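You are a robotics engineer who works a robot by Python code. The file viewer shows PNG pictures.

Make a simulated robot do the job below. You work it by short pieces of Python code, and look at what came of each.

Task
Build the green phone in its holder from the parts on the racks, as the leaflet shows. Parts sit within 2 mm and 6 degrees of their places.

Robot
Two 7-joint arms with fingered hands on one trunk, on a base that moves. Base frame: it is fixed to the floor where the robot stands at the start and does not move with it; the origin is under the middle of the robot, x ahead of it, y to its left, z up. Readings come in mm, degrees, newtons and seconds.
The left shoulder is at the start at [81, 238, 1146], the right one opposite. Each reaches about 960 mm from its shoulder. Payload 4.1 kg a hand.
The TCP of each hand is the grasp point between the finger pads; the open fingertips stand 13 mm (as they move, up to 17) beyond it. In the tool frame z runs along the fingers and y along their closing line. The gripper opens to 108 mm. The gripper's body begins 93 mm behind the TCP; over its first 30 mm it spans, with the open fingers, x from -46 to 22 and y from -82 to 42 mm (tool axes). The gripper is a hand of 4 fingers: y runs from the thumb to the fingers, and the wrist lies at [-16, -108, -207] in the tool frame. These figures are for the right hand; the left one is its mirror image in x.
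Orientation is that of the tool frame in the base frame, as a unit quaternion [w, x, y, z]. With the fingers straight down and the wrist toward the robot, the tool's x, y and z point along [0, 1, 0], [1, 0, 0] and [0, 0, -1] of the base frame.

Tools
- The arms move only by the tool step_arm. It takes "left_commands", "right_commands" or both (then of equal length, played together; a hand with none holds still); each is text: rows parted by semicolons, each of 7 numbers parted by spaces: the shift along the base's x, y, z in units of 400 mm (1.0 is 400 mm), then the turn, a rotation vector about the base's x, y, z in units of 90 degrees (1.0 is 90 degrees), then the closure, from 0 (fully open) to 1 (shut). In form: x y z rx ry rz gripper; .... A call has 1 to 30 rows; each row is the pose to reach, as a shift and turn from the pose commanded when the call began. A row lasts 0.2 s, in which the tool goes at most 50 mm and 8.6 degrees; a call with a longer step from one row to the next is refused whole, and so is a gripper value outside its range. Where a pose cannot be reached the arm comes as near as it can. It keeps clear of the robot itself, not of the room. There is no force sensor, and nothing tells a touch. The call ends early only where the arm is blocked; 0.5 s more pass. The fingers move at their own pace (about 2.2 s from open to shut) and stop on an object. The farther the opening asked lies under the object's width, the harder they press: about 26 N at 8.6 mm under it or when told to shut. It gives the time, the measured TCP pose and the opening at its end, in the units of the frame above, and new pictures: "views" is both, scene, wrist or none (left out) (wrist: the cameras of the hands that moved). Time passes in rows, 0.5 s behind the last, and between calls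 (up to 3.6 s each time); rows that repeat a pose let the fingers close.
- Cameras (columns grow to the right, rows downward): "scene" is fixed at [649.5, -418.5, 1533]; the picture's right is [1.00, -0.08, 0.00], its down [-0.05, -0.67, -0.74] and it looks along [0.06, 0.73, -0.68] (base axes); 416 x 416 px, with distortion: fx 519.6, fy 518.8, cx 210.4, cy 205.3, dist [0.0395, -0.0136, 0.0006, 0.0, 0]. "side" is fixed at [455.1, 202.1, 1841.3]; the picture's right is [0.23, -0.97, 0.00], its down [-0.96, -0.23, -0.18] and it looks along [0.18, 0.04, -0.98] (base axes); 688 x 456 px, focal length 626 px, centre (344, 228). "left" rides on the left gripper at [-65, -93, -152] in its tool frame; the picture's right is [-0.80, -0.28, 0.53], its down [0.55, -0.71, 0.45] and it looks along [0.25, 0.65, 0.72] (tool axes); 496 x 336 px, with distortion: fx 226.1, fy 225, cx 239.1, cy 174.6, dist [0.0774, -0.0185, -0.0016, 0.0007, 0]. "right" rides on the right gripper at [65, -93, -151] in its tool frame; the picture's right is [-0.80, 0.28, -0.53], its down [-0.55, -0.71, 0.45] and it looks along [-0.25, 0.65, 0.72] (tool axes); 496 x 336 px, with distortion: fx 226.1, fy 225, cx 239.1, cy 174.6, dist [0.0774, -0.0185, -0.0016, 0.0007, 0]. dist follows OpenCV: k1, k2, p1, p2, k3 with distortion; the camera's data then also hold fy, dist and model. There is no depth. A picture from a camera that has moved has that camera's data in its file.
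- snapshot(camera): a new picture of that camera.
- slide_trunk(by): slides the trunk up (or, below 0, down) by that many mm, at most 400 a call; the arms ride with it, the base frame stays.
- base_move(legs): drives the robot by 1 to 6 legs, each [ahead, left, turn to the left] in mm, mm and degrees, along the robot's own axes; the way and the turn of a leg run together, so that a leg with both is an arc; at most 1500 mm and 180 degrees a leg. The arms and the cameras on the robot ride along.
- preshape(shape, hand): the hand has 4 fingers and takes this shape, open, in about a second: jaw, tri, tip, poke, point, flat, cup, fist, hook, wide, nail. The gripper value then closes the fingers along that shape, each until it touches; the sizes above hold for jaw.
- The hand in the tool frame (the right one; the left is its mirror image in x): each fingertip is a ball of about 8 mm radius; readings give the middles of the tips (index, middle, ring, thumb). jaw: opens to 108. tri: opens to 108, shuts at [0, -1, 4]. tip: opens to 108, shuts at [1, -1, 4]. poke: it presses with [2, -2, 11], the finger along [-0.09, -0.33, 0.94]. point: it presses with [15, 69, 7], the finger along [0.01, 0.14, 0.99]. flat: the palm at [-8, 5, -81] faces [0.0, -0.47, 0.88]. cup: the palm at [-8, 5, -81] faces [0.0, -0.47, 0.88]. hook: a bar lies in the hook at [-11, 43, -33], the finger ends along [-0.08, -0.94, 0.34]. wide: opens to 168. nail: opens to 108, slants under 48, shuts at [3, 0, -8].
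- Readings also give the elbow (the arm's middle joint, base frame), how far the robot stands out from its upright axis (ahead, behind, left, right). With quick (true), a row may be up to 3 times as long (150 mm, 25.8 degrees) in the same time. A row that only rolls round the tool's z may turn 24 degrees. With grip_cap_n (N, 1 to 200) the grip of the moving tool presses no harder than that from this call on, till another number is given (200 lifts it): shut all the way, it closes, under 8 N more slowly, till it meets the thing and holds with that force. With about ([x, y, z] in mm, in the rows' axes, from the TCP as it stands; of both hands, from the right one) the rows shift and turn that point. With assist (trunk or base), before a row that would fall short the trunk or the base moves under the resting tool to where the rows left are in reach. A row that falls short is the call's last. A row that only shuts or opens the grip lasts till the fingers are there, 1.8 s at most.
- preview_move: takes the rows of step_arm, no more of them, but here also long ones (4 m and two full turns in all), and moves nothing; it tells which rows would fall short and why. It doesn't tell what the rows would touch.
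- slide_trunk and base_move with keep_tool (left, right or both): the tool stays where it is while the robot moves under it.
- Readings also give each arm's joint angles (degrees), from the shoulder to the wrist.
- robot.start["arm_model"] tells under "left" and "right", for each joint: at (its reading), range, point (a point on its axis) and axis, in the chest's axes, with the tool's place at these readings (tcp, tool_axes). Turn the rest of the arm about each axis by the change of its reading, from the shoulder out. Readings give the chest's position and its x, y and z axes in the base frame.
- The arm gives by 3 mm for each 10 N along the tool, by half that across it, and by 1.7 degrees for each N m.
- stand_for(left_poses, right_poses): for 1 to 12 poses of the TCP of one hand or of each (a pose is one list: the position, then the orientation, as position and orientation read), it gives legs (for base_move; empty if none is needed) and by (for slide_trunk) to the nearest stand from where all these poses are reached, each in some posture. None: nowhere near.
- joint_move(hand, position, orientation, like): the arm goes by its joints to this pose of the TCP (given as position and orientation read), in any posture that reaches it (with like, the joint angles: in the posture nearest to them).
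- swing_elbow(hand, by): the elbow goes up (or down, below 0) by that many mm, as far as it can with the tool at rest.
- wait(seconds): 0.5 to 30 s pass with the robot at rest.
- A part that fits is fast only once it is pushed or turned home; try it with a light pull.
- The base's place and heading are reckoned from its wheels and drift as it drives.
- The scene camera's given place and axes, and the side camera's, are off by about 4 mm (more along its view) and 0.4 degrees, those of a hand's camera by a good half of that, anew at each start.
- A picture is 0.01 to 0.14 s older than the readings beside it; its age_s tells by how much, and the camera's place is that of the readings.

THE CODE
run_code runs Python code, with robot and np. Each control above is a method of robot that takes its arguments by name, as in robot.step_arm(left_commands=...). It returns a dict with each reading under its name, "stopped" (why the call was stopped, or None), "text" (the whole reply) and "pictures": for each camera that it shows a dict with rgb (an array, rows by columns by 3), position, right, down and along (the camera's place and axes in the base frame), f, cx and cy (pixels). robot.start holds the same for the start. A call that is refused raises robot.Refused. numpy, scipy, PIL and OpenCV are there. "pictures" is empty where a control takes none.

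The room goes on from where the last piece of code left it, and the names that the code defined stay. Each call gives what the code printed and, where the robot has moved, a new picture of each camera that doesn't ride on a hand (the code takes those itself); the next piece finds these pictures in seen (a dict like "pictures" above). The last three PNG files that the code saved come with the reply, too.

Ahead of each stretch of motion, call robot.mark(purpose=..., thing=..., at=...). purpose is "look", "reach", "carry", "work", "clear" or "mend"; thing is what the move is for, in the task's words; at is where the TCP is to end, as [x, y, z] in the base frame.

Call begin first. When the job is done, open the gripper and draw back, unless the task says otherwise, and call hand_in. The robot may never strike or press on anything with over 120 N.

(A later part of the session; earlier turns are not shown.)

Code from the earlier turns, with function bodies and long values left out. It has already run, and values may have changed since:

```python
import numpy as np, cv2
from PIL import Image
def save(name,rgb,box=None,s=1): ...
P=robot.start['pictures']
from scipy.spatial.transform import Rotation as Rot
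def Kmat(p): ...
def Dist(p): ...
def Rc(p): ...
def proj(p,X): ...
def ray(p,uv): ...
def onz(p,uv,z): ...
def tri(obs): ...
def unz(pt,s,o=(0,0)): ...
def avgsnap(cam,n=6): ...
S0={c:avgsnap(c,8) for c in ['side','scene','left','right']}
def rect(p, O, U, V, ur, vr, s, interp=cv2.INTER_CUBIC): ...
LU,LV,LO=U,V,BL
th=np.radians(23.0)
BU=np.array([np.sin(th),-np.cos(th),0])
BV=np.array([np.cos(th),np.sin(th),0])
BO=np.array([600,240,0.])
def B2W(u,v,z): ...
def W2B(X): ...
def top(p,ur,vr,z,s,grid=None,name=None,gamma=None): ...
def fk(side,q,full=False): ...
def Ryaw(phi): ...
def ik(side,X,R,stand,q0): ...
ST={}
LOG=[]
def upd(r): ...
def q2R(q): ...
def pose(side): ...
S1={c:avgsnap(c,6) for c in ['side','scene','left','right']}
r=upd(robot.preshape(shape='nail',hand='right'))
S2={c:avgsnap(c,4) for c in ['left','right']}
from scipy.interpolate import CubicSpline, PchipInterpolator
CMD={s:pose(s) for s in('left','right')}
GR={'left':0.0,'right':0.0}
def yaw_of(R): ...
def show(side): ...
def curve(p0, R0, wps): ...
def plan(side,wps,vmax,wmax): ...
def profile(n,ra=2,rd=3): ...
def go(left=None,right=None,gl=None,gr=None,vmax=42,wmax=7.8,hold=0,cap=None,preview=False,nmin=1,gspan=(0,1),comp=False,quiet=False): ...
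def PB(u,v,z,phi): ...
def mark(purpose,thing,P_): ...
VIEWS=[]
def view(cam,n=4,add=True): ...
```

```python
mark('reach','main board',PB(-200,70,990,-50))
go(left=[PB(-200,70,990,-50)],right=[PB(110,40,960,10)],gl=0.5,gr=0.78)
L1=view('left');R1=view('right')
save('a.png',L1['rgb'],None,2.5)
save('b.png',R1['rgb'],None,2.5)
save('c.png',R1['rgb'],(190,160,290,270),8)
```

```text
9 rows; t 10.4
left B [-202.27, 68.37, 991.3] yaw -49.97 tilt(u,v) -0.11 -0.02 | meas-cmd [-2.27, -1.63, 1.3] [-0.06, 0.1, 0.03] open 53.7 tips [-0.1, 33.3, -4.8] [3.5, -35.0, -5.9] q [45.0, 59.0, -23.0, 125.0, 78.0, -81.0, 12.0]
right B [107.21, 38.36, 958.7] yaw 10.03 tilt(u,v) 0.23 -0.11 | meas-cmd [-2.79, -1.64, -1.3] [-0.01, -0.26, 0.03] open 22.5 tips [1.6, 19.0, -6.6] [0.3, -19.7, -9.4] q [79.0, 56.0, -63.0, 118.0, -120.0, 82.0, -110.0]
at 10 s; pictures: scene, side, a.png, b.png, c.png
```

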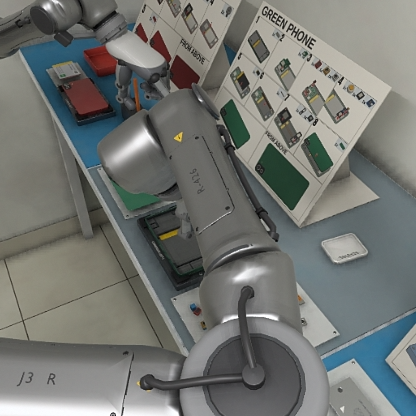

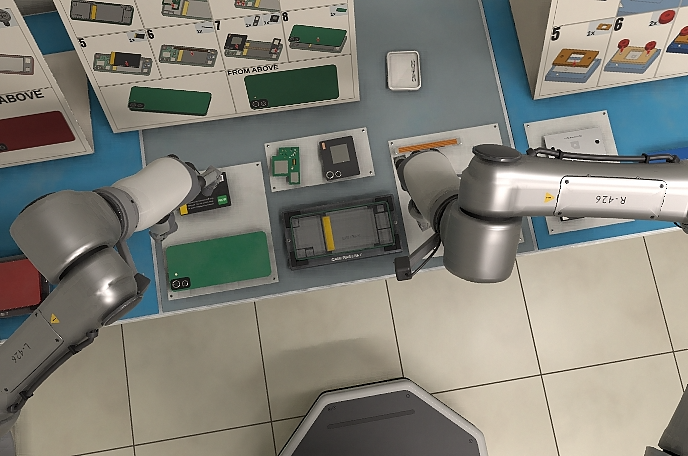

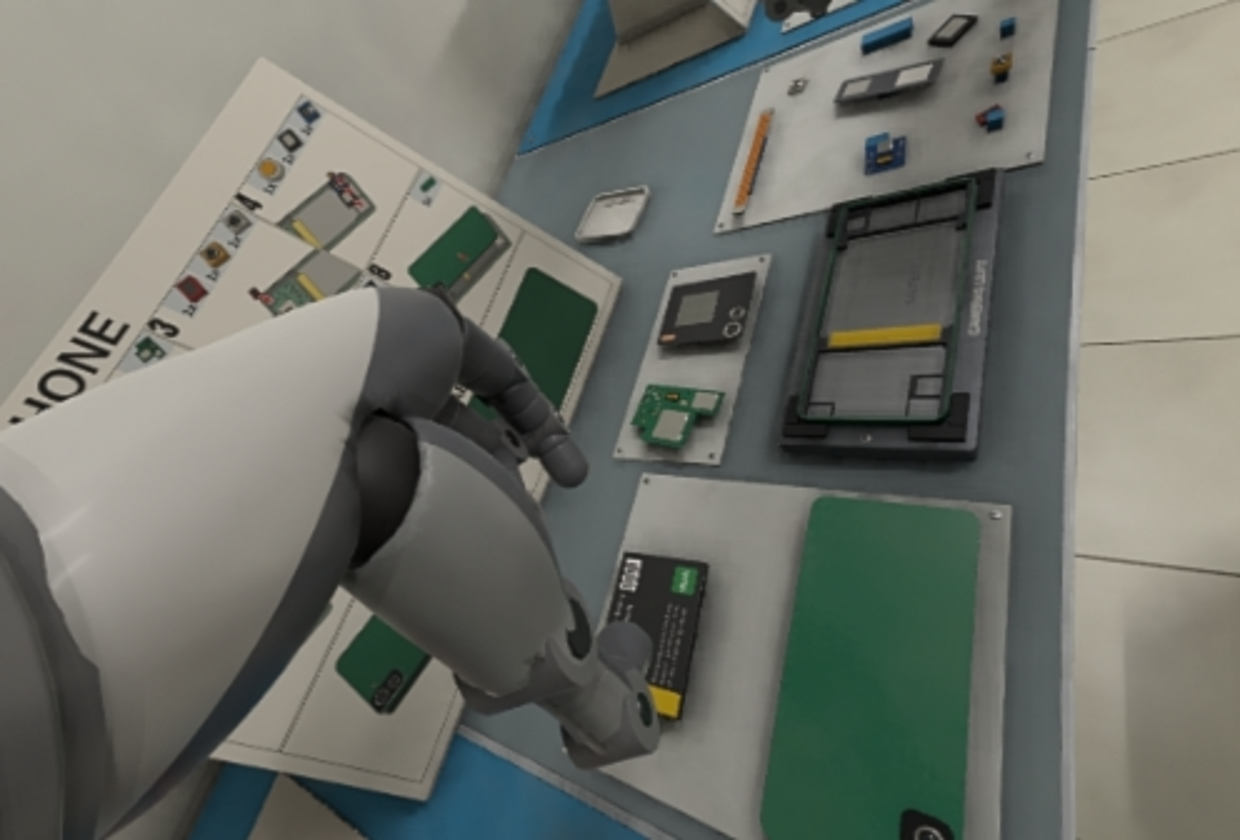

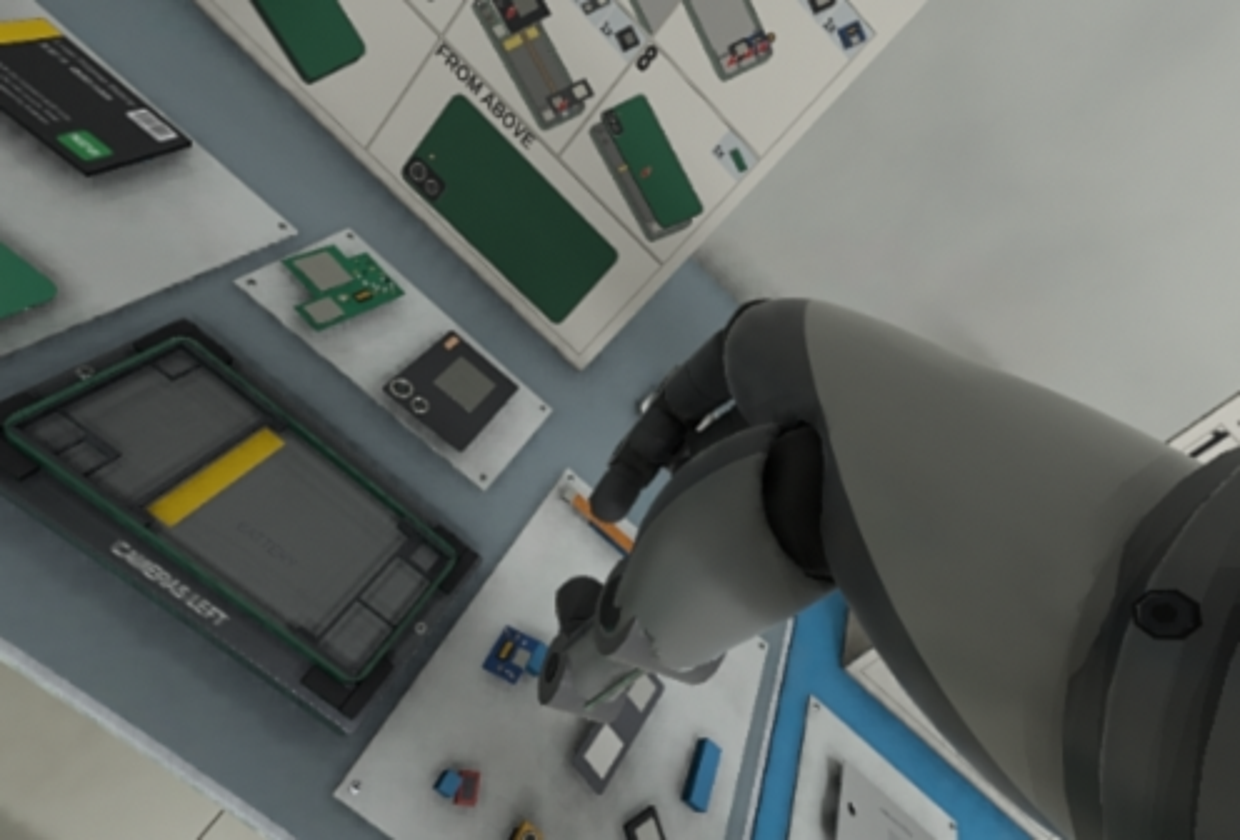

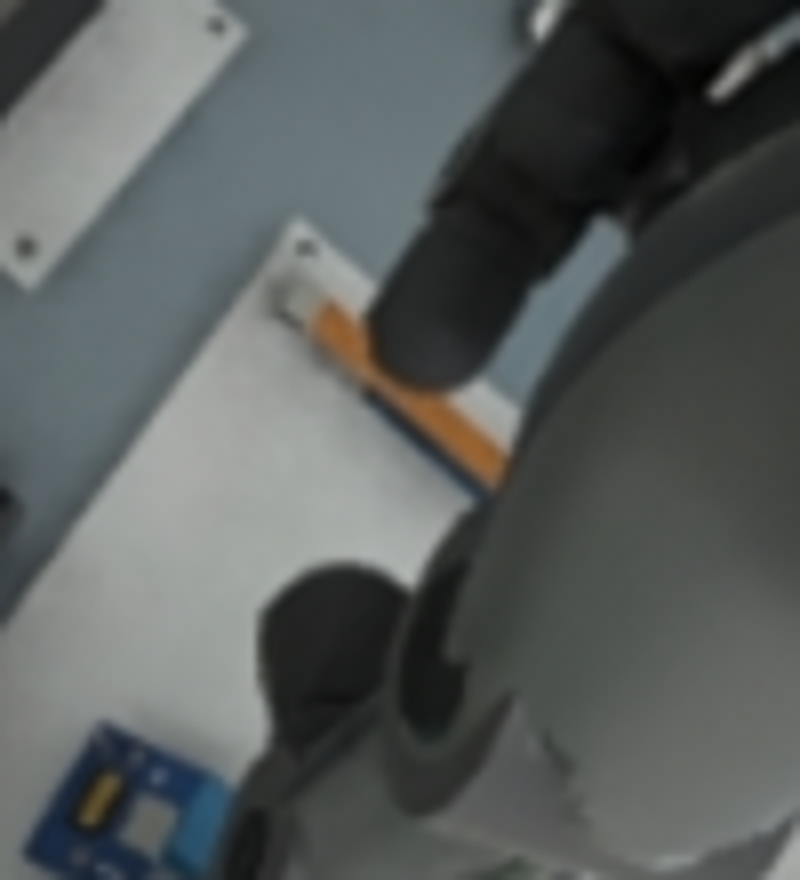

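```python
from scipy.sparse import lil_matrix
# register earlier views
for nm,S,pre in(('S0',S0,True),('S1',S1,False)):
    for c in (['side','scene','left','right'] if pre else ['left','right']):
        p=S[c]; p['cam']=c; p['pre']=pre; p['id']=len(VIEWS); VIEWS.append(p)
S0['side']['pre']=S0['scene']['pre']=False
S1['side']['id']=len(VIEWS); VIEWS.append(S1['side'])
for p in VIEWS: p['t']=p['st']['clock'] if 'st' in p else 0
# nominal mounts
MOUNT={}
for s,V_ in(('left',L1),('right',R1)):
    ps=[(robot.start,P[s]),(V_['st'],V_)]
    MOUNT[s]=(np.mean([q2R(st[s+'_orientation']).T@(p['position']-st[s+'_position']) for st,p in ps],0),Rot.from_matrix([q2R(st[s+'_orientation']).T@Rc(p).T for st,p in ps]).mean().as_matrix())
print(MOUNT['left'][0].round(2).tolist(),MOUNT['right'][0].round(2).tolist())
CAL={c:np.zeros(6) for c in('left','right','side','scene')}; BASE=np.zeros(6); DV={}
def rvm(r): return cv2.Rodrigues(np.radians(np.array(r,float)))[0]
def toolof(p,dv=None):
    m=MOUNT[p['cam']]; Rt=Rc(p).T@m[1].T; t=p['position']-Rt@m[0]
    if dv is not None:
        # noise: shift of the wrist and turn about the wrist
        w=t+Rt@np.array([0,-50,-100.]); D=rvm(dv[3:]); t=w+D@(t-w)+dv[:3]; Rt=D@Rt
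    return t,Rt
def cor(p,cal=None,base=None,dv=None,own=True):
    cal=CAL[p['cam']] if cal is None else cal; base=BASE if base is None else base
    if dv is None: dv=DV.get(p.get('id'),np.zeros(6)) if own else np.zeros(6)
    q=dict(p)
    if p['cam'] in MOUNT:
        t,Rt=toolof(p,dv); m=MOUNT[p['cam']]
        pos=t+Rt@(m[0]+cal[:3]); R=Rt@rvm(cal[3:])@m[1]
        q['tool']=(t,Rt)
        if p.get('pre'): D=rvm(base[3:]); pos=D@pos+base[:3]; R=D@R
    else:
        pos=p['position']+cal[:3]; R=rvm(cal[3:])@Rc(p).T
    q['position']=pos; q['right'],q['down'],q['along']=R.T
    return q
def handmask(cam):
    m=np.zeros((336,496),np.uint8)
    pl=np.array([(1240,440),(1195,450),(1000,360),(810,290),(750,290),(715,325),(630,390),(580,420),(580,520),(545,600),(495,760),(500,840),(1240,840)])/2.5
    if cam=='left': pl=np.array([(0,420),(360,280),(440,280),(470,315),(560,365),(610,410),(605,500),(660,630),(695,770),(690,820),(560,790),(440,690),(330,620),(110,840),(0,840)])/2.5
    cv2.fillPoly(m,[pl.astype(np.int32)],1); return m
HM={c:handmask(c) for c in MOUNT}
LM={}
def patch(q,X,A,B,hu,hv,s=3):
    us=np.arange(-round(hu*s),round(hu*s)+1)/s; vs=-np.arange(-round(hv*s),round(hv*s)+1)/s
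    uu,vv=np.meshgrid(us,vs); Xs=X+uu[...,None]*A+vv[...,None]*B
    if ((X-q['position'])@q['along'])<60: return None,None
    Y=Rc(q)@(X-q['position'])
    if np.hypot(Y[0],Y[1])/Y[2]>1.45: return None,None
    uv=proj(q,Xs.reshape(-1,3)).reshape(len(vs),len(us),2).astype(np.float32)
    H,W=q['rgb'].shape[:2]
    bad=(uv[...,0]<1)|(uv[...,0]>W-2)|(uv[...,1]<1)|(uv[...,1]>H-2)
    if q['cam'] in HM: bad|=cv2.remap(HM[q['cam']],uv[...,0],uv[...,1],cv2.INTER_NEAREST)>0
    return cv2.remap(q['rgb'].astype(np.float32),uv[...,0],uv[...,1],cv2.INTER_CUBIC,borderMode=cv2.BORDER_REPLICATE),bad
def addlm(name,ref,u,v,z,hu,hv,leaf=False,t0=-1,t1=1e9):
    q=cor(ref); X=LO+u*LU+v*LV if leaf else B2W(u,v,z)
    LM[name]=dict(X=X,ref=ref['id'],uv=proj(q,X)[0],hu=hu,hv=hv,A=LU if leaf else BU,B=LV if leaf else BV,t0=t0,t1=t1,obs={})
def match(L,p,m=3,thr=0.8):
    r=cor(VIEWS[L['ref']]); n=np.cross(L['A'],L['B']); d=ray(r,L['uv'])[0]
    X=r['position']+d*((L['X']-r['position'])@n)/(d@n)
    T,_=patch(r,X,L['A'],L['B'],L['hu'],L['hv'])
    q=cor(p); I,bad=patch(q,X,L['A'],L['B'],L['hu']+m,L['hv']+m)
    if I is None or T is None: return None
    res=cv2.matchTemplate(I,T,cv2.TM_CCOEFF_NORMED); _,sc,_,(x,y)=cv2.minMaxLoc(res)
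    if sc<thr or x in(0,res.shape[1]-1) or y in(0,res.shape[0]-1): return None
    if bad[y:y+T.shape[0],x:x+T.shape[1]].any(): return None
    z=res[y-1:y+2,x-1:x+2].astype(float)
    g=np.array([z[1,2]-z[1,0],z[2,1]-z[0,1]])/2; Hh=np.array([[z[1,2]-2*z[1,1]+z[1,0],(z[2,2]-z[2,0]-z[0,2]+z[0,0])/4],[0,z[2,1]-2*z[1,1]+z[0,1]]]); Hh[1,0]=Hh[0,1]
    o=np.clip(-np.linalg.solve(Hh,g),-1,1)
    du=(x+o[0]-(res.shape[1]-1)/2)/3; dv=-(y+o[1]-(res.shape[0]-1)/2)/3
    return proj(q,X+du*L['A']+dv*L['B'])[0],sc
def matchall(m=3,thr=0.8,views=None,names=None):
    for nm,L in LM.items():
        if names and nm not in names: continue
        for p in (views or VIEWS):
            L['obs'].pop(p['id'],None)
            if p['id']==L['ref']: L['obs'][p['id']]=(L['uv'],1.0); continue
            if not(L['t0']<=p['t']<=L['t1']): continue
            o=match(L,p,m,thr)
            if o: L['obs'][p['id']]=o
top(cor(R1),(-130,130),(-50,210),840,5,10,'a.png',gamma=0.7);
top(cor(L1),(-130,130),(-50,210),840,5,10,'b.png',gamma=0.7);
top(cor(S1['side']),(-300,320),(-70,230),826,2.5,20,'c.png');
print([(p['id'],p['cam']) for p in VIEWS])
```

```text
[-64.55, -92.22, -149.78] [63.83, -92.98, -151.81]
[(0, 'left'), (1, 'right'), (2, 'side'), (3, 'scene'), (4, 'left'), (5, 'right'), (6, 'left'), (7, 'right'), (8, 'side')]
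at 10 s; pictures: a.png, b.png, c.png
```

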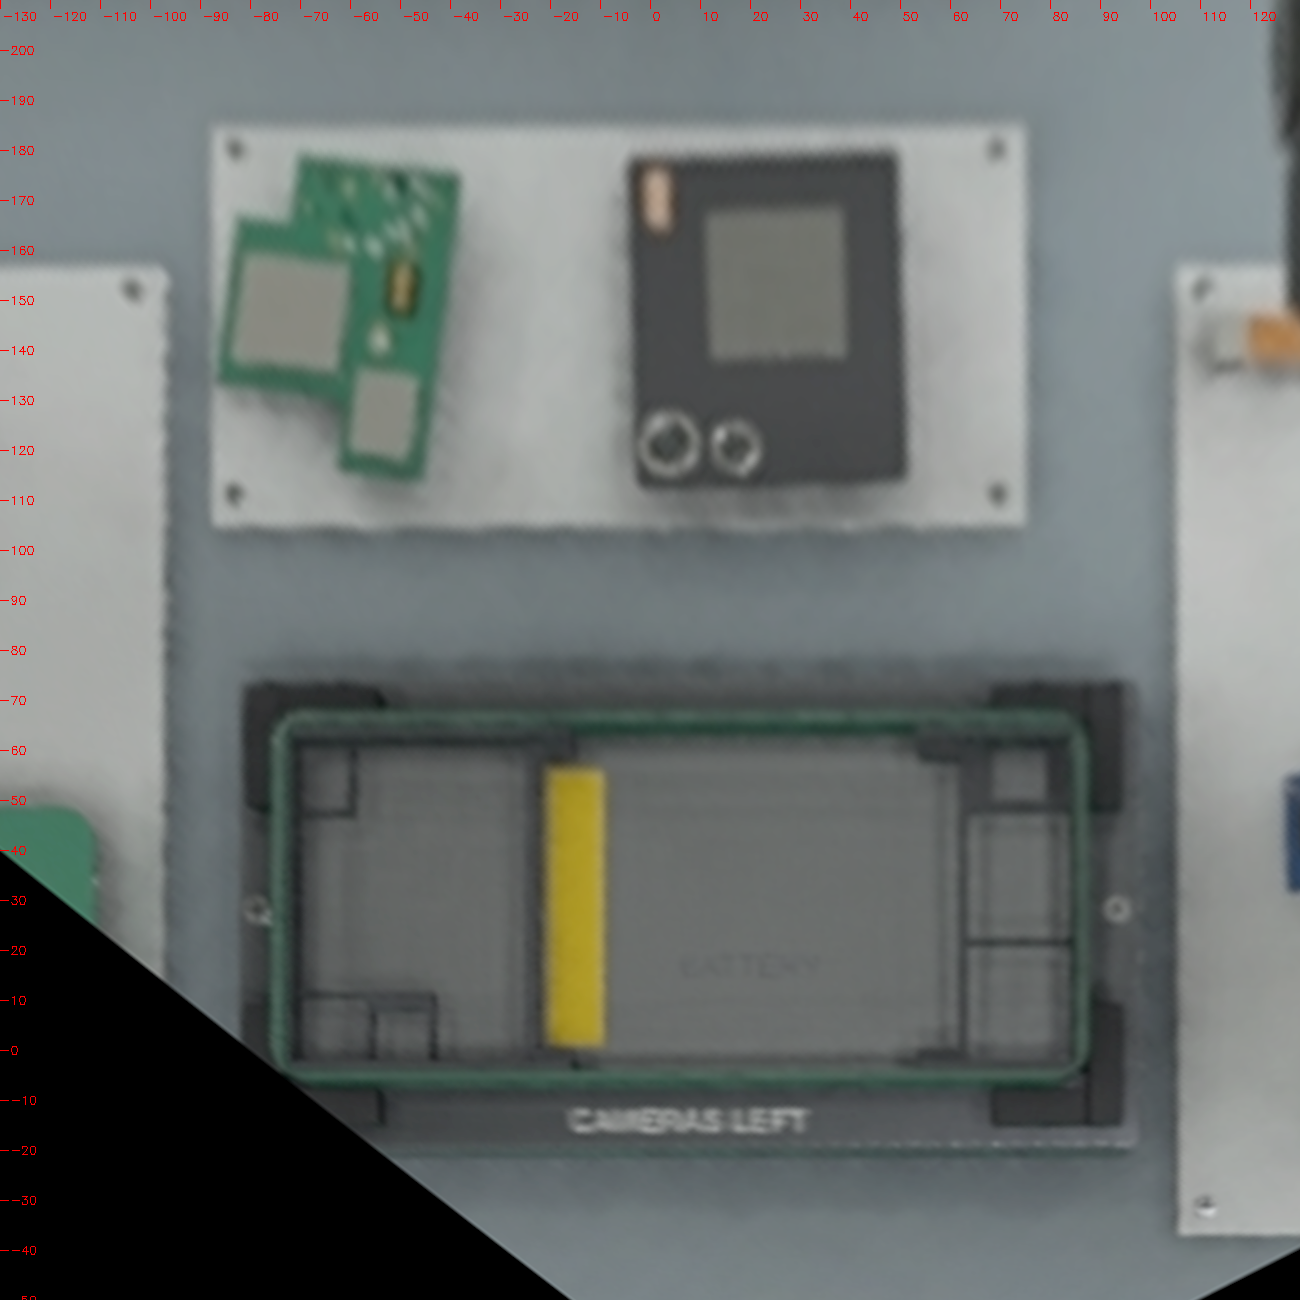

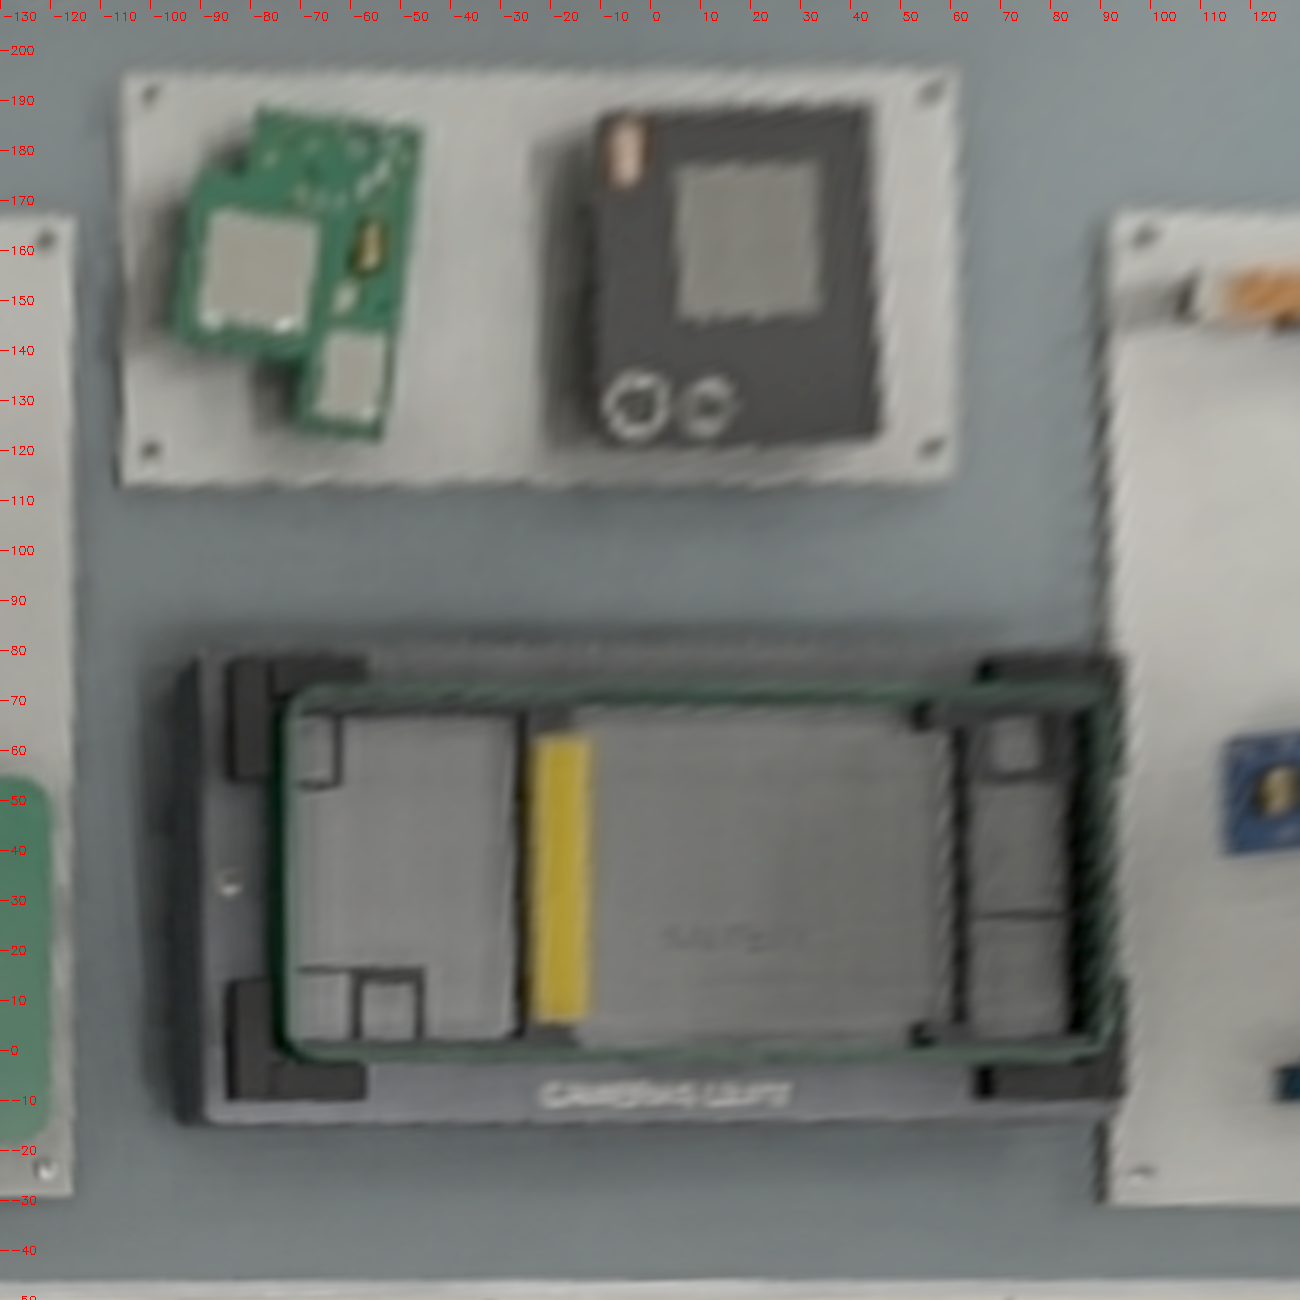

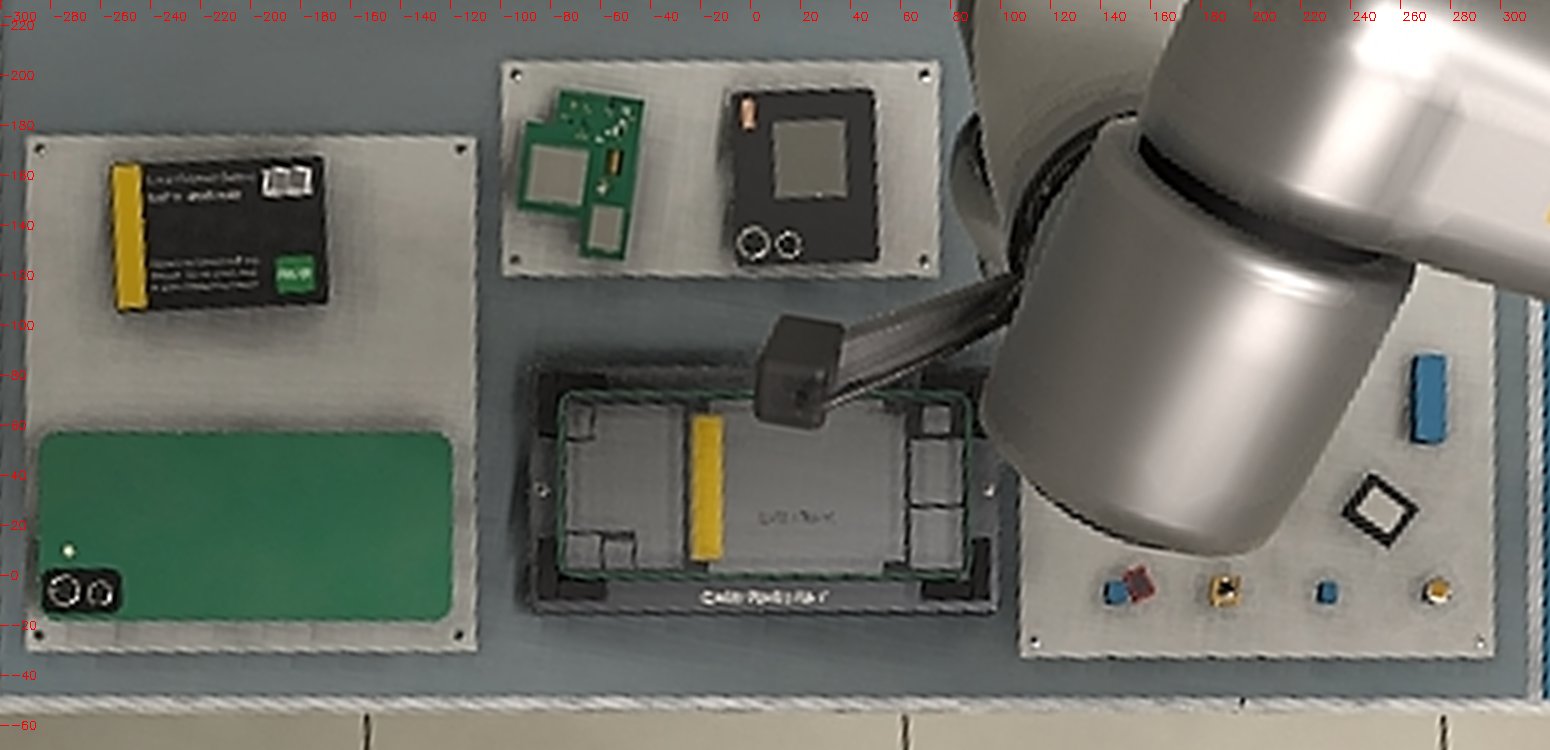

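```python
for s,V_ in(('left',L1),('right',R1)):
    for st,p in [(robot.start,P[s]),(V_['st'],V_)]:
        print(s,(q2R(st[s+'_orientation']).T@(p['position']-st[s+'_position'])).round(2).tolist(), np.degrees(Rot.from_matrix(q2R(st[s+'_orientation']).T@Rc(p).T@MOUNT[s][1].T).as_rotvec()).round(3).tolist())
SD=VIEWS[8]; SD0=VIEWS[2]
LM.clear()
for nm,ref,u,v,z,hu,hv in [('m1',SD,-93.5,199.5,824,9,9),('m2',SD,69.5,199.5,824,8,8),('m3',SD,-94,126,824,9,9),('m4',SD,69.5,126,824,9,9),
   ('r1',SD0,113,172,824,8,7),('r2',SD0,292,170,824,9,9),('r3',SD0,113.5,-26,824,9,9),('r4',SD0,292,-27,824,9,9),
   ('l1',SD,-284,171,824,9,9),('l2',SD,-116,171,824,9,9),('l3',SD,-285,-25,824,8,7),('l4',SD,-116,-25,824,8,7),
   ('tapeF',SD,-17,60,838,9,6),('tapeN',SD,-17,9,838,9,6),('txtL',SD,-10,-8.5,836,14,4.5),('txtR',SD,22,-8.5,836,14,4.5),
   ('ribA',SD,-55,13,840,11,6),('ribB',SD,69,28,840,9,7),('ribC',SD,-65,56,840,6,6),
   ('sh1',SD,-77,160,834,14,14),('sh2',SD,-58,138,834,9,11),('con',SD,-55,166,834,7,9),
   ('pad',SD,24,166,834,19,19),('ring',SD,8,133,834,14,7.5),
   ('bar',SD,-185,157,836,12,8),('logo',SD,-182,120,836,10,10),('byF',SD,-243,152,836,10,8),('byN',SD,-241,119,836,10,8),
   ('lens',SD,-266,-3,834,17,13),('lab',SD0,208,46,834,11,14),('spk',SD0,252,26,827,17,17)]:
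    addlm(nm,ref,u,v,z,hu,hv)
matchall(m=11,thr=0.72)
def ba(sp=0.35,sr=0.08,spx=0.25,verbose=True,cs=(2.0,0.25)):
    global BASE
    names=[n for n,L in LM.items() if len(L['obs'])>=2]
    vids=[p['id'] for p in VIEWS if p['cam'] in MOUNT]; cams=list(CAL)
    x0=np.r_[np.concatenate([CAL[c] for c in cams]),BASE,np.concatenate([DV.get(i,np.zeros(6)) for i in vids]),np.concatenate([LM[n]['X'] for n in names])]
    o1=30; o2=o1+6*len(vids)
    byv={}
    for k,n in enumerate(names):
        for i,(uv,sc) in LM[n]['obs'].items(): byv.setdefault(i,[]).append((k,uv))
    byv={i:(np.array([a for a,b in l]),np.array([b for a,b in l])) for i,l in byv.items()}
    sig=np.r_[np.tile([cs[0]]*3+[cs[1]]*3,2),np.tile([5,5,6,.4,.4,.4],2),[3,3,.5,.05,.05,.3],np.tile([sp]*3+[sr]*3,len(vids))]
    def cam(i,x):
        p=VIEWS[i]; c=cams.index(p['cam'])
        return cor(p,x[6*c:6*c+6],x[24:30],x[o1+6*vids.index(i):][:6] if i in vids else np.zeros(6))
    x=x0.copy(); N=len(x)
    for it in range(6):
        H=np.zeros((N,N)); g=np.zeros(N); H[np.arange(o2),np.arange(o2)]=1/sig**2; g[:o2]=x[:o2]/sig**2
        X=x[o2:].reshape(-1,3); RES={}
        for i,(ks,uv) in byv.items():
            c=cams.index(VIEWS[i]['cam']); idx=list(range(6*c,6*c+6))
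            if i in vids: idx+=list(range(o1+6*vids.index(i),o1+6*vids.index(i)+6))
            if VIEWS[i].get('pre'): idx+=list(range(24,30))
            q=cam(i,x); f0=proj(q,X[ks]); r=f0-uv; RES[i]=r
            J=np.zeros((len(ks),2,len(idx)+3*len(ks)))
            for a,j in enumerate(idx):
                y=x.copy(); y[j]+=1e-3; J[:,:,a]=(proj(cam(i,y),X[ks])-f0)/1e-3
            for d in range(3):
                e=np.zeros(3); e[d]=1e-3; J[np.arange(len(ks)),:,len(idx)+3*np.arange(len(ks))+d]=(proj(q,X[ks]+e)-f0)/1e-3
            w=1/spx/np.sqrt(1+(np.linalg.norm(r,axis=1)/(0.5 if it>1 else 3))**2)
            Jw=(J*w[:,None,None]).reshape(2*len(ks),-1); rw=(r*w[:,None]).ravel()
            al=np.array(idx+[o2+3*k+d for k in ks for d in range(3)])
            H[np.ix_(al,al)]+=Jw.T@Jw; g[al]+=Jw.T@rw
        H[np.arange(o2,N),np.arange(o2,N)]+=1e-2
        x-=np.linalg.solve(H,g)
    C=np.sqrt(np.diag(np.linalg.inv(H)))
    for k,c in enumerate(cams): CAL[c]=x[6*k:6*k+6]
    BASE=x[24:30]
    for k,i in enumerate(vids): DV[i]=x[o1+6*k:o1+6*k+6]
    for k,n in enumerate(names): LM[n]['X']=x[o2+3*k:o2+3*k+3]; LM[n]['sd']=C[o2+3*k:o2+3*k+3]
    if verbose:
        for k,c in enumerate(cams): print(c,CAL[c].round(2).tolist(),C[6*k:6*k+6].round(2).tolist())
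        print('base',BASE.round(2).tolist())
        for i in sorted(RES)[-verbose if verbose is not True else 0:]: print('view',i,VIEWS[i]['cam'],len(RES[i]),'rms %.2f'%np.sqrt((RES[i]**2).mean()),'med %.2f'%np.median(np.linalg.norm(RES[i],axis=1)),DV[i].round(2).tolist() if i in DV else '')
def lms(names=None):
    for n,L in LM.items():
        if names is None or n in names: print(n,W2B(L['X']).round(2).tolist(),len(L['obs']),L.get('sd',np.zeros(3)).round(1).tolist())
ba(verbose=False); matchall(m=5,thr=0.78); ba(verbose=False); matchall(m=3,thr=0.8); ba(); lms()
```

```text
left [-64.51, -92.04, -150.66] [-0.044, -0.079, -0.035]
left [-64.59, -92.41, -148.89] [0.044, 0.079, 0.035]
right [64.13, -92.58, -150.7] [-0.054, 0.006, 0.035]
right [63.54, -93.38, -152.91] [0.054, -0.006, -0.035]
left [-0.75, -1.06, 1.12, 0.22, 0.07, 0.05] [1.06, 1.03, 1.25, 0.14, 0.12, 0.13]
right [0.57, 0.71, -1.46, -0.35, -0.06, -0.09] [1.01, 1.01, 1.19, 0.14, 0.12, 0.13]
side [0.93, -0.51, -1.14, 0.0, 0.06, 0.13] [3.13, 2.86, 2.31, 0.15, 0.18, 0.12]
scene [-2.63, 0.95, -1.73, -0.05, 0.62, -0.06] [2.83, 2.46, 3.15, 0.16, 0.2, 0.13]
base [-0.51, -0.51, 0.11, 0.02, -0.02, 0.06]
view 0 left 13 rms 0.07 med 0.08 [-0.01, 0.03, -0.03, -0.0, 0.0, 0.02]
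view 1 right 16 rms 0.09 med 0.07 [-0.08, -0.01, -0.08, -0.03, 0.01, -0.05]
view 2 side 28 rms 0.04 med 0.04 
view 3 scene 14 rms 0.10 med 0.09 
view 4 left 18 rms 0.07 med 0.09 [-0.01, 0.03, -0.04, 0.05, 0.02, -0.02]
view 5 right 7 rms 0.07 med 0.09 [-0.0, -0.04, 0.1, 0.01, -0.02, 0.02]
view 6 left 11 rms 0.04 med 0.04 [0.03, -0.07, 0.04, -0.03, -0.02, -0.01]
view 7 right 13 rms 0.05 med 0.06 [0.08, 0.06, 0.03, 0.02, -0.03, 0.03]
view 8 side 28 rms 0.04 med 0.05 
m1 [-93.9, 199.09, 822.02] 6 [1.1, 1.0, 1.5]
m2 [68.99, 199.24, 822.21] 5 [1.2, 1.1, 1.5]
m3 [-94.38, 125.59, 821.85] 7 [1.0, 0.9, 1.4]
m4 [69.38, 126.0, 821.69] 8 [1.1, 1.0, 1.4]
r1 [112.69, 172.03, 822.38] 5 [1.2, 1.1, 1.5]
r2 [291.52, 170.39, 822.61] 4 [1.5, 1.3, 1.6]
r3 [113.78, -25.88, 821.18] 7 [1.0, 1.0, 1.4]
r4 [292.45, -26.55, 821.42] 4 [1.2, 1.3, 1.7]
l1 [-284.6, 170.32, 821.87] 3 [1.1, 1.1, 1.7]
l2 [-116.47, 170.78, 821.6] 8 [1.1, 1.0, 1.4]
l3 [-285.49, -25.62, 820.67] 3 [0.9, 0.9, 2.0]
l4 [-116.21, -25.16, 819.92] 3 [0.9, 0.9, 2.7]
tapeF [-17.09, 59.8, 836.03] 6 [0.9, 0.9, 1.4]
tapeN [-16.84, 8.8, 836.01] 6 [0.9, 0.9, 1.4]
txtL [-9.9, -8.44, 832.31] 4 [0.9, 0.9, 1.4]
txtR [22.15, -8.45, 832.51] 2 [1.7, 0.9, 9.9]
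ribA [-55.09, 12.96, 835.79] 4 [0.9, 0.9, 1.5]
ribB [69.12, 28.12, 836.89] 4 [1.0, 0.9, 1.9]
ribC [-65.19, 56.04, 836.25] 2 [1.9, 1.5, 9.8]
sh1 [-77.28, 159.59, 832.63] 8 [1.0, 1.0, 1.4]
sh2 [-58.42, 137.6, 832.55] 6 [1.0, 0.9, 1.4]
con [-55.31, 165.49, 832.84] 3 [1.4, 1.2, 3.2]
pad [23.54, 165.94, 831.82] 7 [1.1, 1.0, 1.4]
ring [7.71, 132.52, 833.21] 2 [2.7, 1.3, 9.6]
bar [-185.36, 156.12, 835.11] 4 [1.0, 1.0, 1.5]
logo [-182.22, 119.12, 835.12] 7 [1.0, 0.9, 1.4]
byF [-243.25, 151.03, 834.89] 4 [1.1, 1.0, 1.5]
byN [-241.1, 118.15, 834.75] 4 [1.0, 1.0, 1.6]
lens [-266.2, -3.86, 831.57] 4 [0.9, 0.9, 1.8]
lab [208.31, 46.44, 831.65] 5 [1.2, 1.1, 1.5]
spk [251.91, 26.23, 825.68] 3 [1.4, 1.2, 2.3]
at 10 s; pictures: none, as the robot has not moved
```

```python
ba(sp=0.02,sr=0.005,spx=0.08); lms(['m1','m4','r3','tapeF','tapeN','sh1','pad','l2'])
ba(sp=0.5,sr=0.1,spx=0.08); lms(['m1','m4','r3','tapeF','tapeN','sh1','pad','l2'])
for p in VIEWS:
    if p['cam'] in MOUNT and 'st' in p: print(p['id'],p['position'].tolist(),p['along'].tolist(),p['age_s'])
for i in range(3):
    p=robot.snapshot(camera='right')['pictures']['right']; print(p['position'].tolist(),p['along'].tolist())
```

```text
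left [-1.33, -1.2, 0.5, 0.29, 0.09, 0.03] [0.39, 0.4, 1.12, 0.06, 0.04, 0.06]
right [1.32, -0.15, -1.36, -0.4, -0.06, -0.07] [0.36, 0.47, 1.1, 0.06, 0.05, 0.06]
side [0.42, -4.05, -3.4, 0.22, 0.06, 0.16] [1.64, 1.22, 1.25, 0.06, 0.09, 0.06]
scene [-1.71, 3.57, -2.1, -0.08, 0.79, -0.07] [1.56, 0.72, 1.6, 0.06, 0.09, 0.06]
base [-0.96, 1.32, -0.37, 0.11, 0.01, 0.07]
view 0 left 13 rms 0.08 med 0.08 [0.0, 0.0, 0.0, -0.0, -0.0, 0.0]
view 1 right 16 rms 0.09 med 0.08 [0.0, 0.0, -0.01, -0.0, 0.0, -0.01]
view 2 side 28 rms 0.04 med 0.05 
view 3 scene 14 rms 0.12 med 0.07 
view 4 left 18 rms 0.07 med 0.08 [-0.0, 0.01, -0.01, 0.01, 0.0, -0.0]
view 5 right 7 rms 0.09 med 0.10 [0.0, -0.01, 0.01, -0.0, -0.0, 0.0]
view 6 left 11 rms 0.04 med 0.05 [0.0, -0.01, 0.01, -0.0, -0.0, -0.0]
view 7 right 13 rms 0.07 med 0.08 [-0.01, 0.0, 0.0, 0.0, 0.0, 0.0]
view 8 side 28 rms 0.04 med 0.04 
m1 [-94.31, 197.88, 822.99] 6 [0.3, 0.3, 1.1]
m4 [68.56, 124.84, 822.73] 8 [0.2, 0.3, 1.1]
r3 [112.78, -26.62, 822.5] 7 [0.3, 0.3, 1.1]
l2 [-116.8, 169.62, 822.61] 8 [0.2, 0.3, 1.1]
tapeF [-17.61, 58.83, 837.04] 6 [0.2, 0.3, 1.1]
tapeN [-17.35, 7.97, 837.03] 6 [0.2, 0.2, 1.1]
sh1 [-77.69, 158.43, 833.6] 8 [0.2, 0.3, 1.1]
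pad [22.87, 164.69, 832.82] 7 [0.2, 0.4, 1.1]
left [-0.72, -0.67, 1.12, 0.24, 0.07, 0.04] [0.89, 0.87, 1.21, 0.11, 0.1, 0.13]
right [0.36, 0.7, -1.31, -0.37, -0.08, -0.09] [0.88, 0.88, 1.15, 0.11, 0.1, 0.13]
side [1.28, -0.6, -0.73, -0.01, 0.07, 0.13] [2.09, 1.83, 2.12, 0.1, 0.12, 0.12]
scene [-1.19, 0.73, -0.44, -0.12, 0.71, -0.07] [2.08, 2.08, 2.25, 0.11, 0.13, 0.12]
base [-0.36, -0.97, 0.13, 0.04, -0.02, 0.08]
view 0 left 13 rms 0.07 med 0.07 [-0.04, 0.04, -0.12, -0.02, 0.01, 0.03]
view 1 right 16 rms 0.08 med 0.06 [-0.15, 0.11, -0.05, -0.09, -0.02, -0.07]
view 2 side 28 rms 0.04 med 0.05 
view 3 scene 14 rms 0.10 med 0.06 
view 4 left 18 rms 0.07 med 0.08 [-0.06, 0.11, -0.05, 0.09, 0.01, -0.03]
view 5 right 7 rms 0.04 med 0.06 [0.05, -0.13, 0.18, 0.07, -0.02, 0.04]
view 6 left 11 rms 0.04 med 0.04 [0.13, -0.14, 0.09, -0.06, 0.0, -0.0]
view 7 right 13 rms 0.04 med 0.05 [0.07, 0.01, -0.04, 0.03, -0.06, 0.05]
view 8 side 28 rms 0.04 med 0.04 
m1 [-93.56, 199.53, 821.55] 6 [1.1, 1.0, 1.4]
m4 [69.81, 126.35, 821.34] 8 [1.1, 1.0, 1.3]
r3 [114.25, -25.67, 820.82] 7 [1.0, 1.0, 1.3]
l2 [-116.14, 171.2, 821.11] 8 [1.1, 1.0, 1.3]
tapeF [-16.7, 60.08, 835.69] 6 [1.0, 0.9, 1.3]
tapeN [-16.44, 9.06, 835.69] 6 [0.9, 0.9, 1.3]
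sh1 [-76.93, 159.99, 832.18] 8 [1.1, 1.0, 1.3]
pad [23.97, 166.36, 831.37] 7 [1.1, 1.0, 1.3]
0 [472.5, 437.4, 1140.4] [0.6903, -0.0743, -0.7197] 0.073
1 [563.6, 158.7, 1111.1] [0.6823, 0.1467, -0.7162] 0.099
[563.6, 158.7, 1111.1] [0.6823, 0.1467, -0.7162]
[563.6, 158.7, 1111.1] [0.6823, 0.1467, -0.7162]
[563.6, 158.7, 1111.1] [0.6823, 0.1467, -0.7162]
at 10 s; pictures: none, as the robot has not moved
```

```python
ba(sp=0.1,sr=0.02,spx=0.08,verbose=False)
def sphere_outline(q,C,r,n=60):
    d=C-q['position']; D=np.linalg.norm(d); d/=D
    a=np.cross(d,[0.3,0.5,0.8]); a/=np.linalg.norm(a); b=np.cross(d,a)
    t=np.linspace(0,2*np.pi,n); s=r/D
    return C-d*r*s+r*np.sqrt(1-s*s)*(np.cos(t)[:,None]*a+np.sin(t)[:,None]*b)
def tipsW(q,st=None):
    st=st or q['st']; t,R=q['tool']; f=np.array(st[q['cam']+'_fingertips']); return t+f@R.T
def zoom(q,C,half=40,s=10,polys=(),name=None,gamma=0.7,pts=()):
    c=proj(q,C)[0] if len(C)==3 else np.array(C,float)
    hx,hy=(half,half) if np.isscalar(half) else half
    x0,y0=c[0]-hx,c[1]-hy
    M=np.array([[s,0,-s*x0],[0,s,-s*y0]],float)
    im=cv2.warpAffine(q['rgb'],M,(int(2*hx*s),int(2*hy*s)),flags=cv2.INTER_CUBIC)
    im=np.ascontiguousarray((255*(im/255.)**gamma).astype(np.uint8))
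    for pl in polys:
        pl,col=pl if isinstance(pl,tuple) else (pl,(255,0,0))
        uv=(proj(q,pl)-[x0,y0])*s
        cv2.polylines(im,[np.round(uv*16).astype(np.int32)],True,col,1,cv2.LINE_AA,4)
    for X in pts:
        uv=(proj(q,X)[0]-[x0,y0])*s; cv2.drawMarker(im,tuple(int(round(a)) for a in uv),(255,0,255),cv2.MARKER_CROSS,9,1)
    if name: Image.fromarray(im).save(name)
    return im
ims=[]
for V_ in(L1,R1):
    q=cor(V_); T=tipsW(q)
    for k in(0,3): ims.append(zoom(q,T[k],20,14,[sphere_outline(q,T[k],8)],gamma=0.55))
Image.fromarray(np.vstack([np.hstack(ims[:2]),np.hstack(ims[2:])])).save('a.png')
ims=[]
for c in('left','right'):
    p=dict(P[c]); p['cam']=c; p['st']=robot.start; p['rgb']=S0[c]['rgb']; q=cor(p); T=tipsW(q)
    for k in(0,3): ims.append(zoom(q,T[k],20,14,[sphere_outline(q,T[j],8) for j in range(4)],gamma=0.55))
Image.fromarray(np.vstack([np.hstack(ims[:2]),np.hstack(ims[2:])])).save('b.png')
```

```text
at 10 s; pictures: a.png, b.png
```

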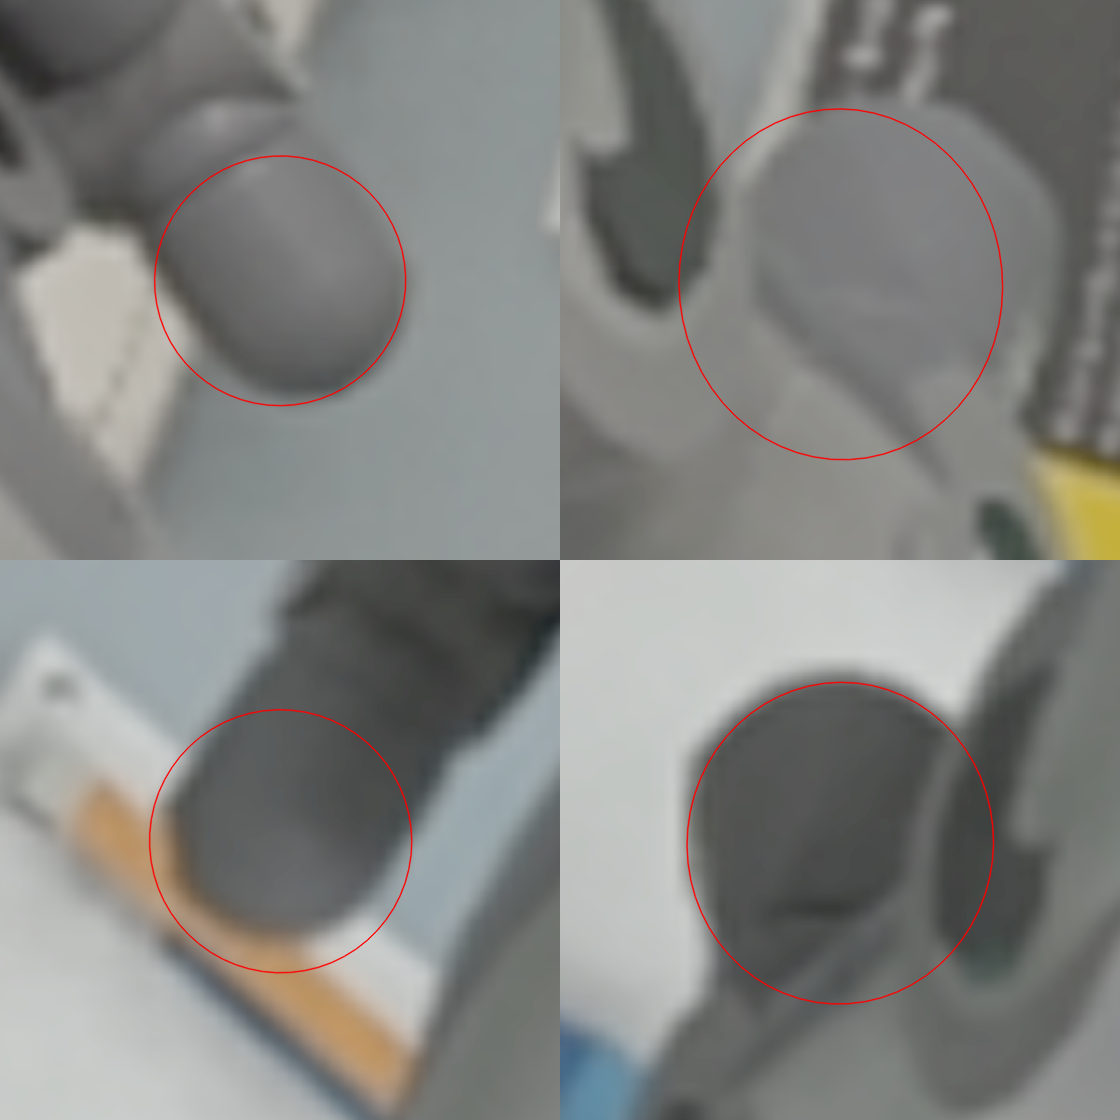

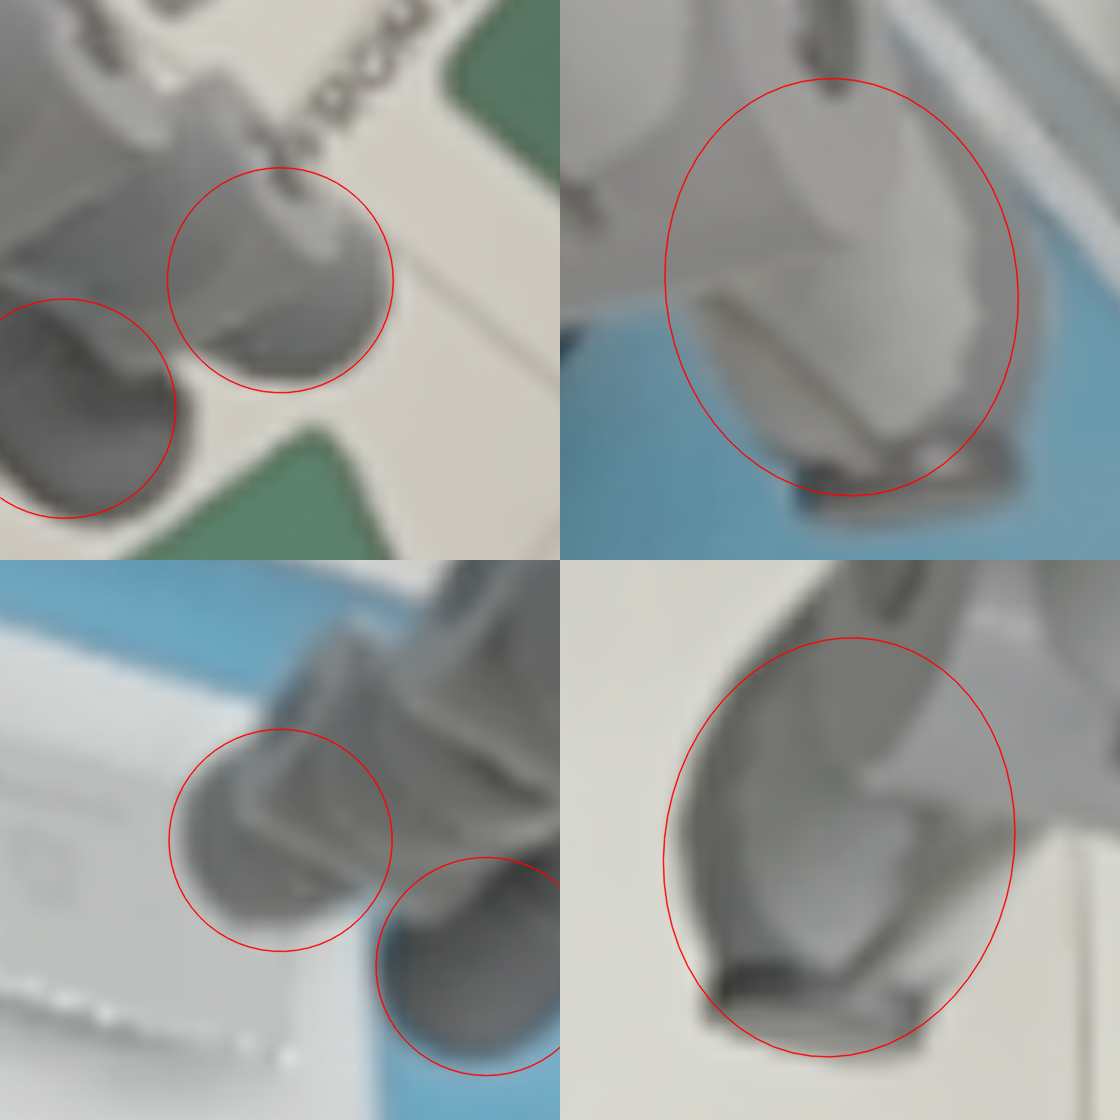

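```python
try:
    import matplotlib; matplotlib.use('Agg'); import matplotlib.pyplot as plt; print('mpl ok')
except Exception as e: print(e)
ims=[top(cor(VIEWS[i]),(-90,100),(-20,80),837,7.5,10,gamma=0.6) for i in(1,7,0,4)]
Image.fromarray(np.vstack(ims[:2])).save('a.png');Image.fromarray(np.vstack(ims[2:])).save('b.png')
for i in(1,7,0,4,8): print(i,W2B(cor(VIEWS[i])['position']))
lms()
```

```text
No module named 'matplotlib'
1 [  59.3  -65.2 1112.5]
7 [   4.6   -1.  1215.1]
0 [-231.8  -42.1 1139.6]
4 [-169.8 -108.9 1271.9]
8 [ -19.7 -147.9 1838.9]
m1 [-94.57, 198.19, 822.81] 6 [0.5, 0.6, 1.2]
m2 [68.04, 198.53, 822.84] 5 [0.6, 0.7, 1.2]
m3 [-94.95, 124.82, 822.64] 7 [0.5, 0.5, 1.2]
m4 [68.49, 125.39, 822.39] 8 [0.5, 0.6, 1.2]
r1 [111.67, 171.41, 822.98] 5 [0.6, 0.7, 1.2]
r2 [290.16, 170.0, 822.94] 4 [0.7, 0.8, 1.2]
r3 [112.94, -26.16, 821.97] 7 [0.5, 0.5, 1.1]
r4 [291.21, -26.61, 821.98] 4 [0.7, 0.7, 1.2]
l1 [-284.89, 169.24, 822.8] 3 [0.6, 0.5, 1.2]
l2 [-117.05, 169.9, 822.4] 8 [0.5, 0.5, 1.2]
l3 [-285.51, -26.36, 821.76] 3 [0.4, 0.4, 1.3]
l4 [-116.55, -25.71, 820.79] 3 [0.3, 0.4, 1.4]
tapeF [-17.71, 59.21, 836.74] 6 [0.4, 0.5, 1.1]
tapeN [-17.4, 8.32, 836.72] 6 [0.4, 0.4, 1.1]
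txtL [-10.45, -8.88, 833.0] 4 [0.4, 0.4, 1.1]
txtR [21.56, -8.74, 832.45] 2 [1.5, 0.5, 9.9]
ribA [-55.56, 12.43, 836.5] 4 [0.4, 0.4, 1.2]
ribB [68.37, 27.72, 837.44] 4 [0.5, 0.5, 1.2]
ribC [-65.75, 55.58, 836.18] 2 [1.7, 1.3, 9.8]
sh1 [-77.92, 158.77, 833.38] 8 [0.5, 0.5, 1.1]
sh2 [-59.06, 136.83, 833.31] 6 [0.5, 0.5, 1.2]
con [-55.99, 164.67, 833.61] 3 [0.6, 0.6, 1.5]
pad [22.71, 165.22, 832.51] 7 [0.5, 0.6, 1.2]
ring [6.98, 132.07, 833.06] 2 [2.6, 1.0, 9.6]
bar [-185.79, 155.18, 835.94] 4 [0.5, 0.5, 1.2]
logo [-182.61, 118.25, 835.96] 7 [0.5, 0.5, 1.2]
byF [-243.57, 150.03, 835.76] 4 [0.5, 0.5, 1.2]
byN [-241.39, 117.2, 835.74] 4 [0.5, 0.5, 1.2]
lens [-266.29, -4.62, 832.61] 4 [0.4, 0.4, 1.2]
lab [207.19, 46.12, 832.26] 5 [0.6, 0.6, 1.2]
spk [250.73, 26.02, 826.2] 3 [0.7, 0.7, 1.3]
at 10 s; pictures: a.png, b.png
```

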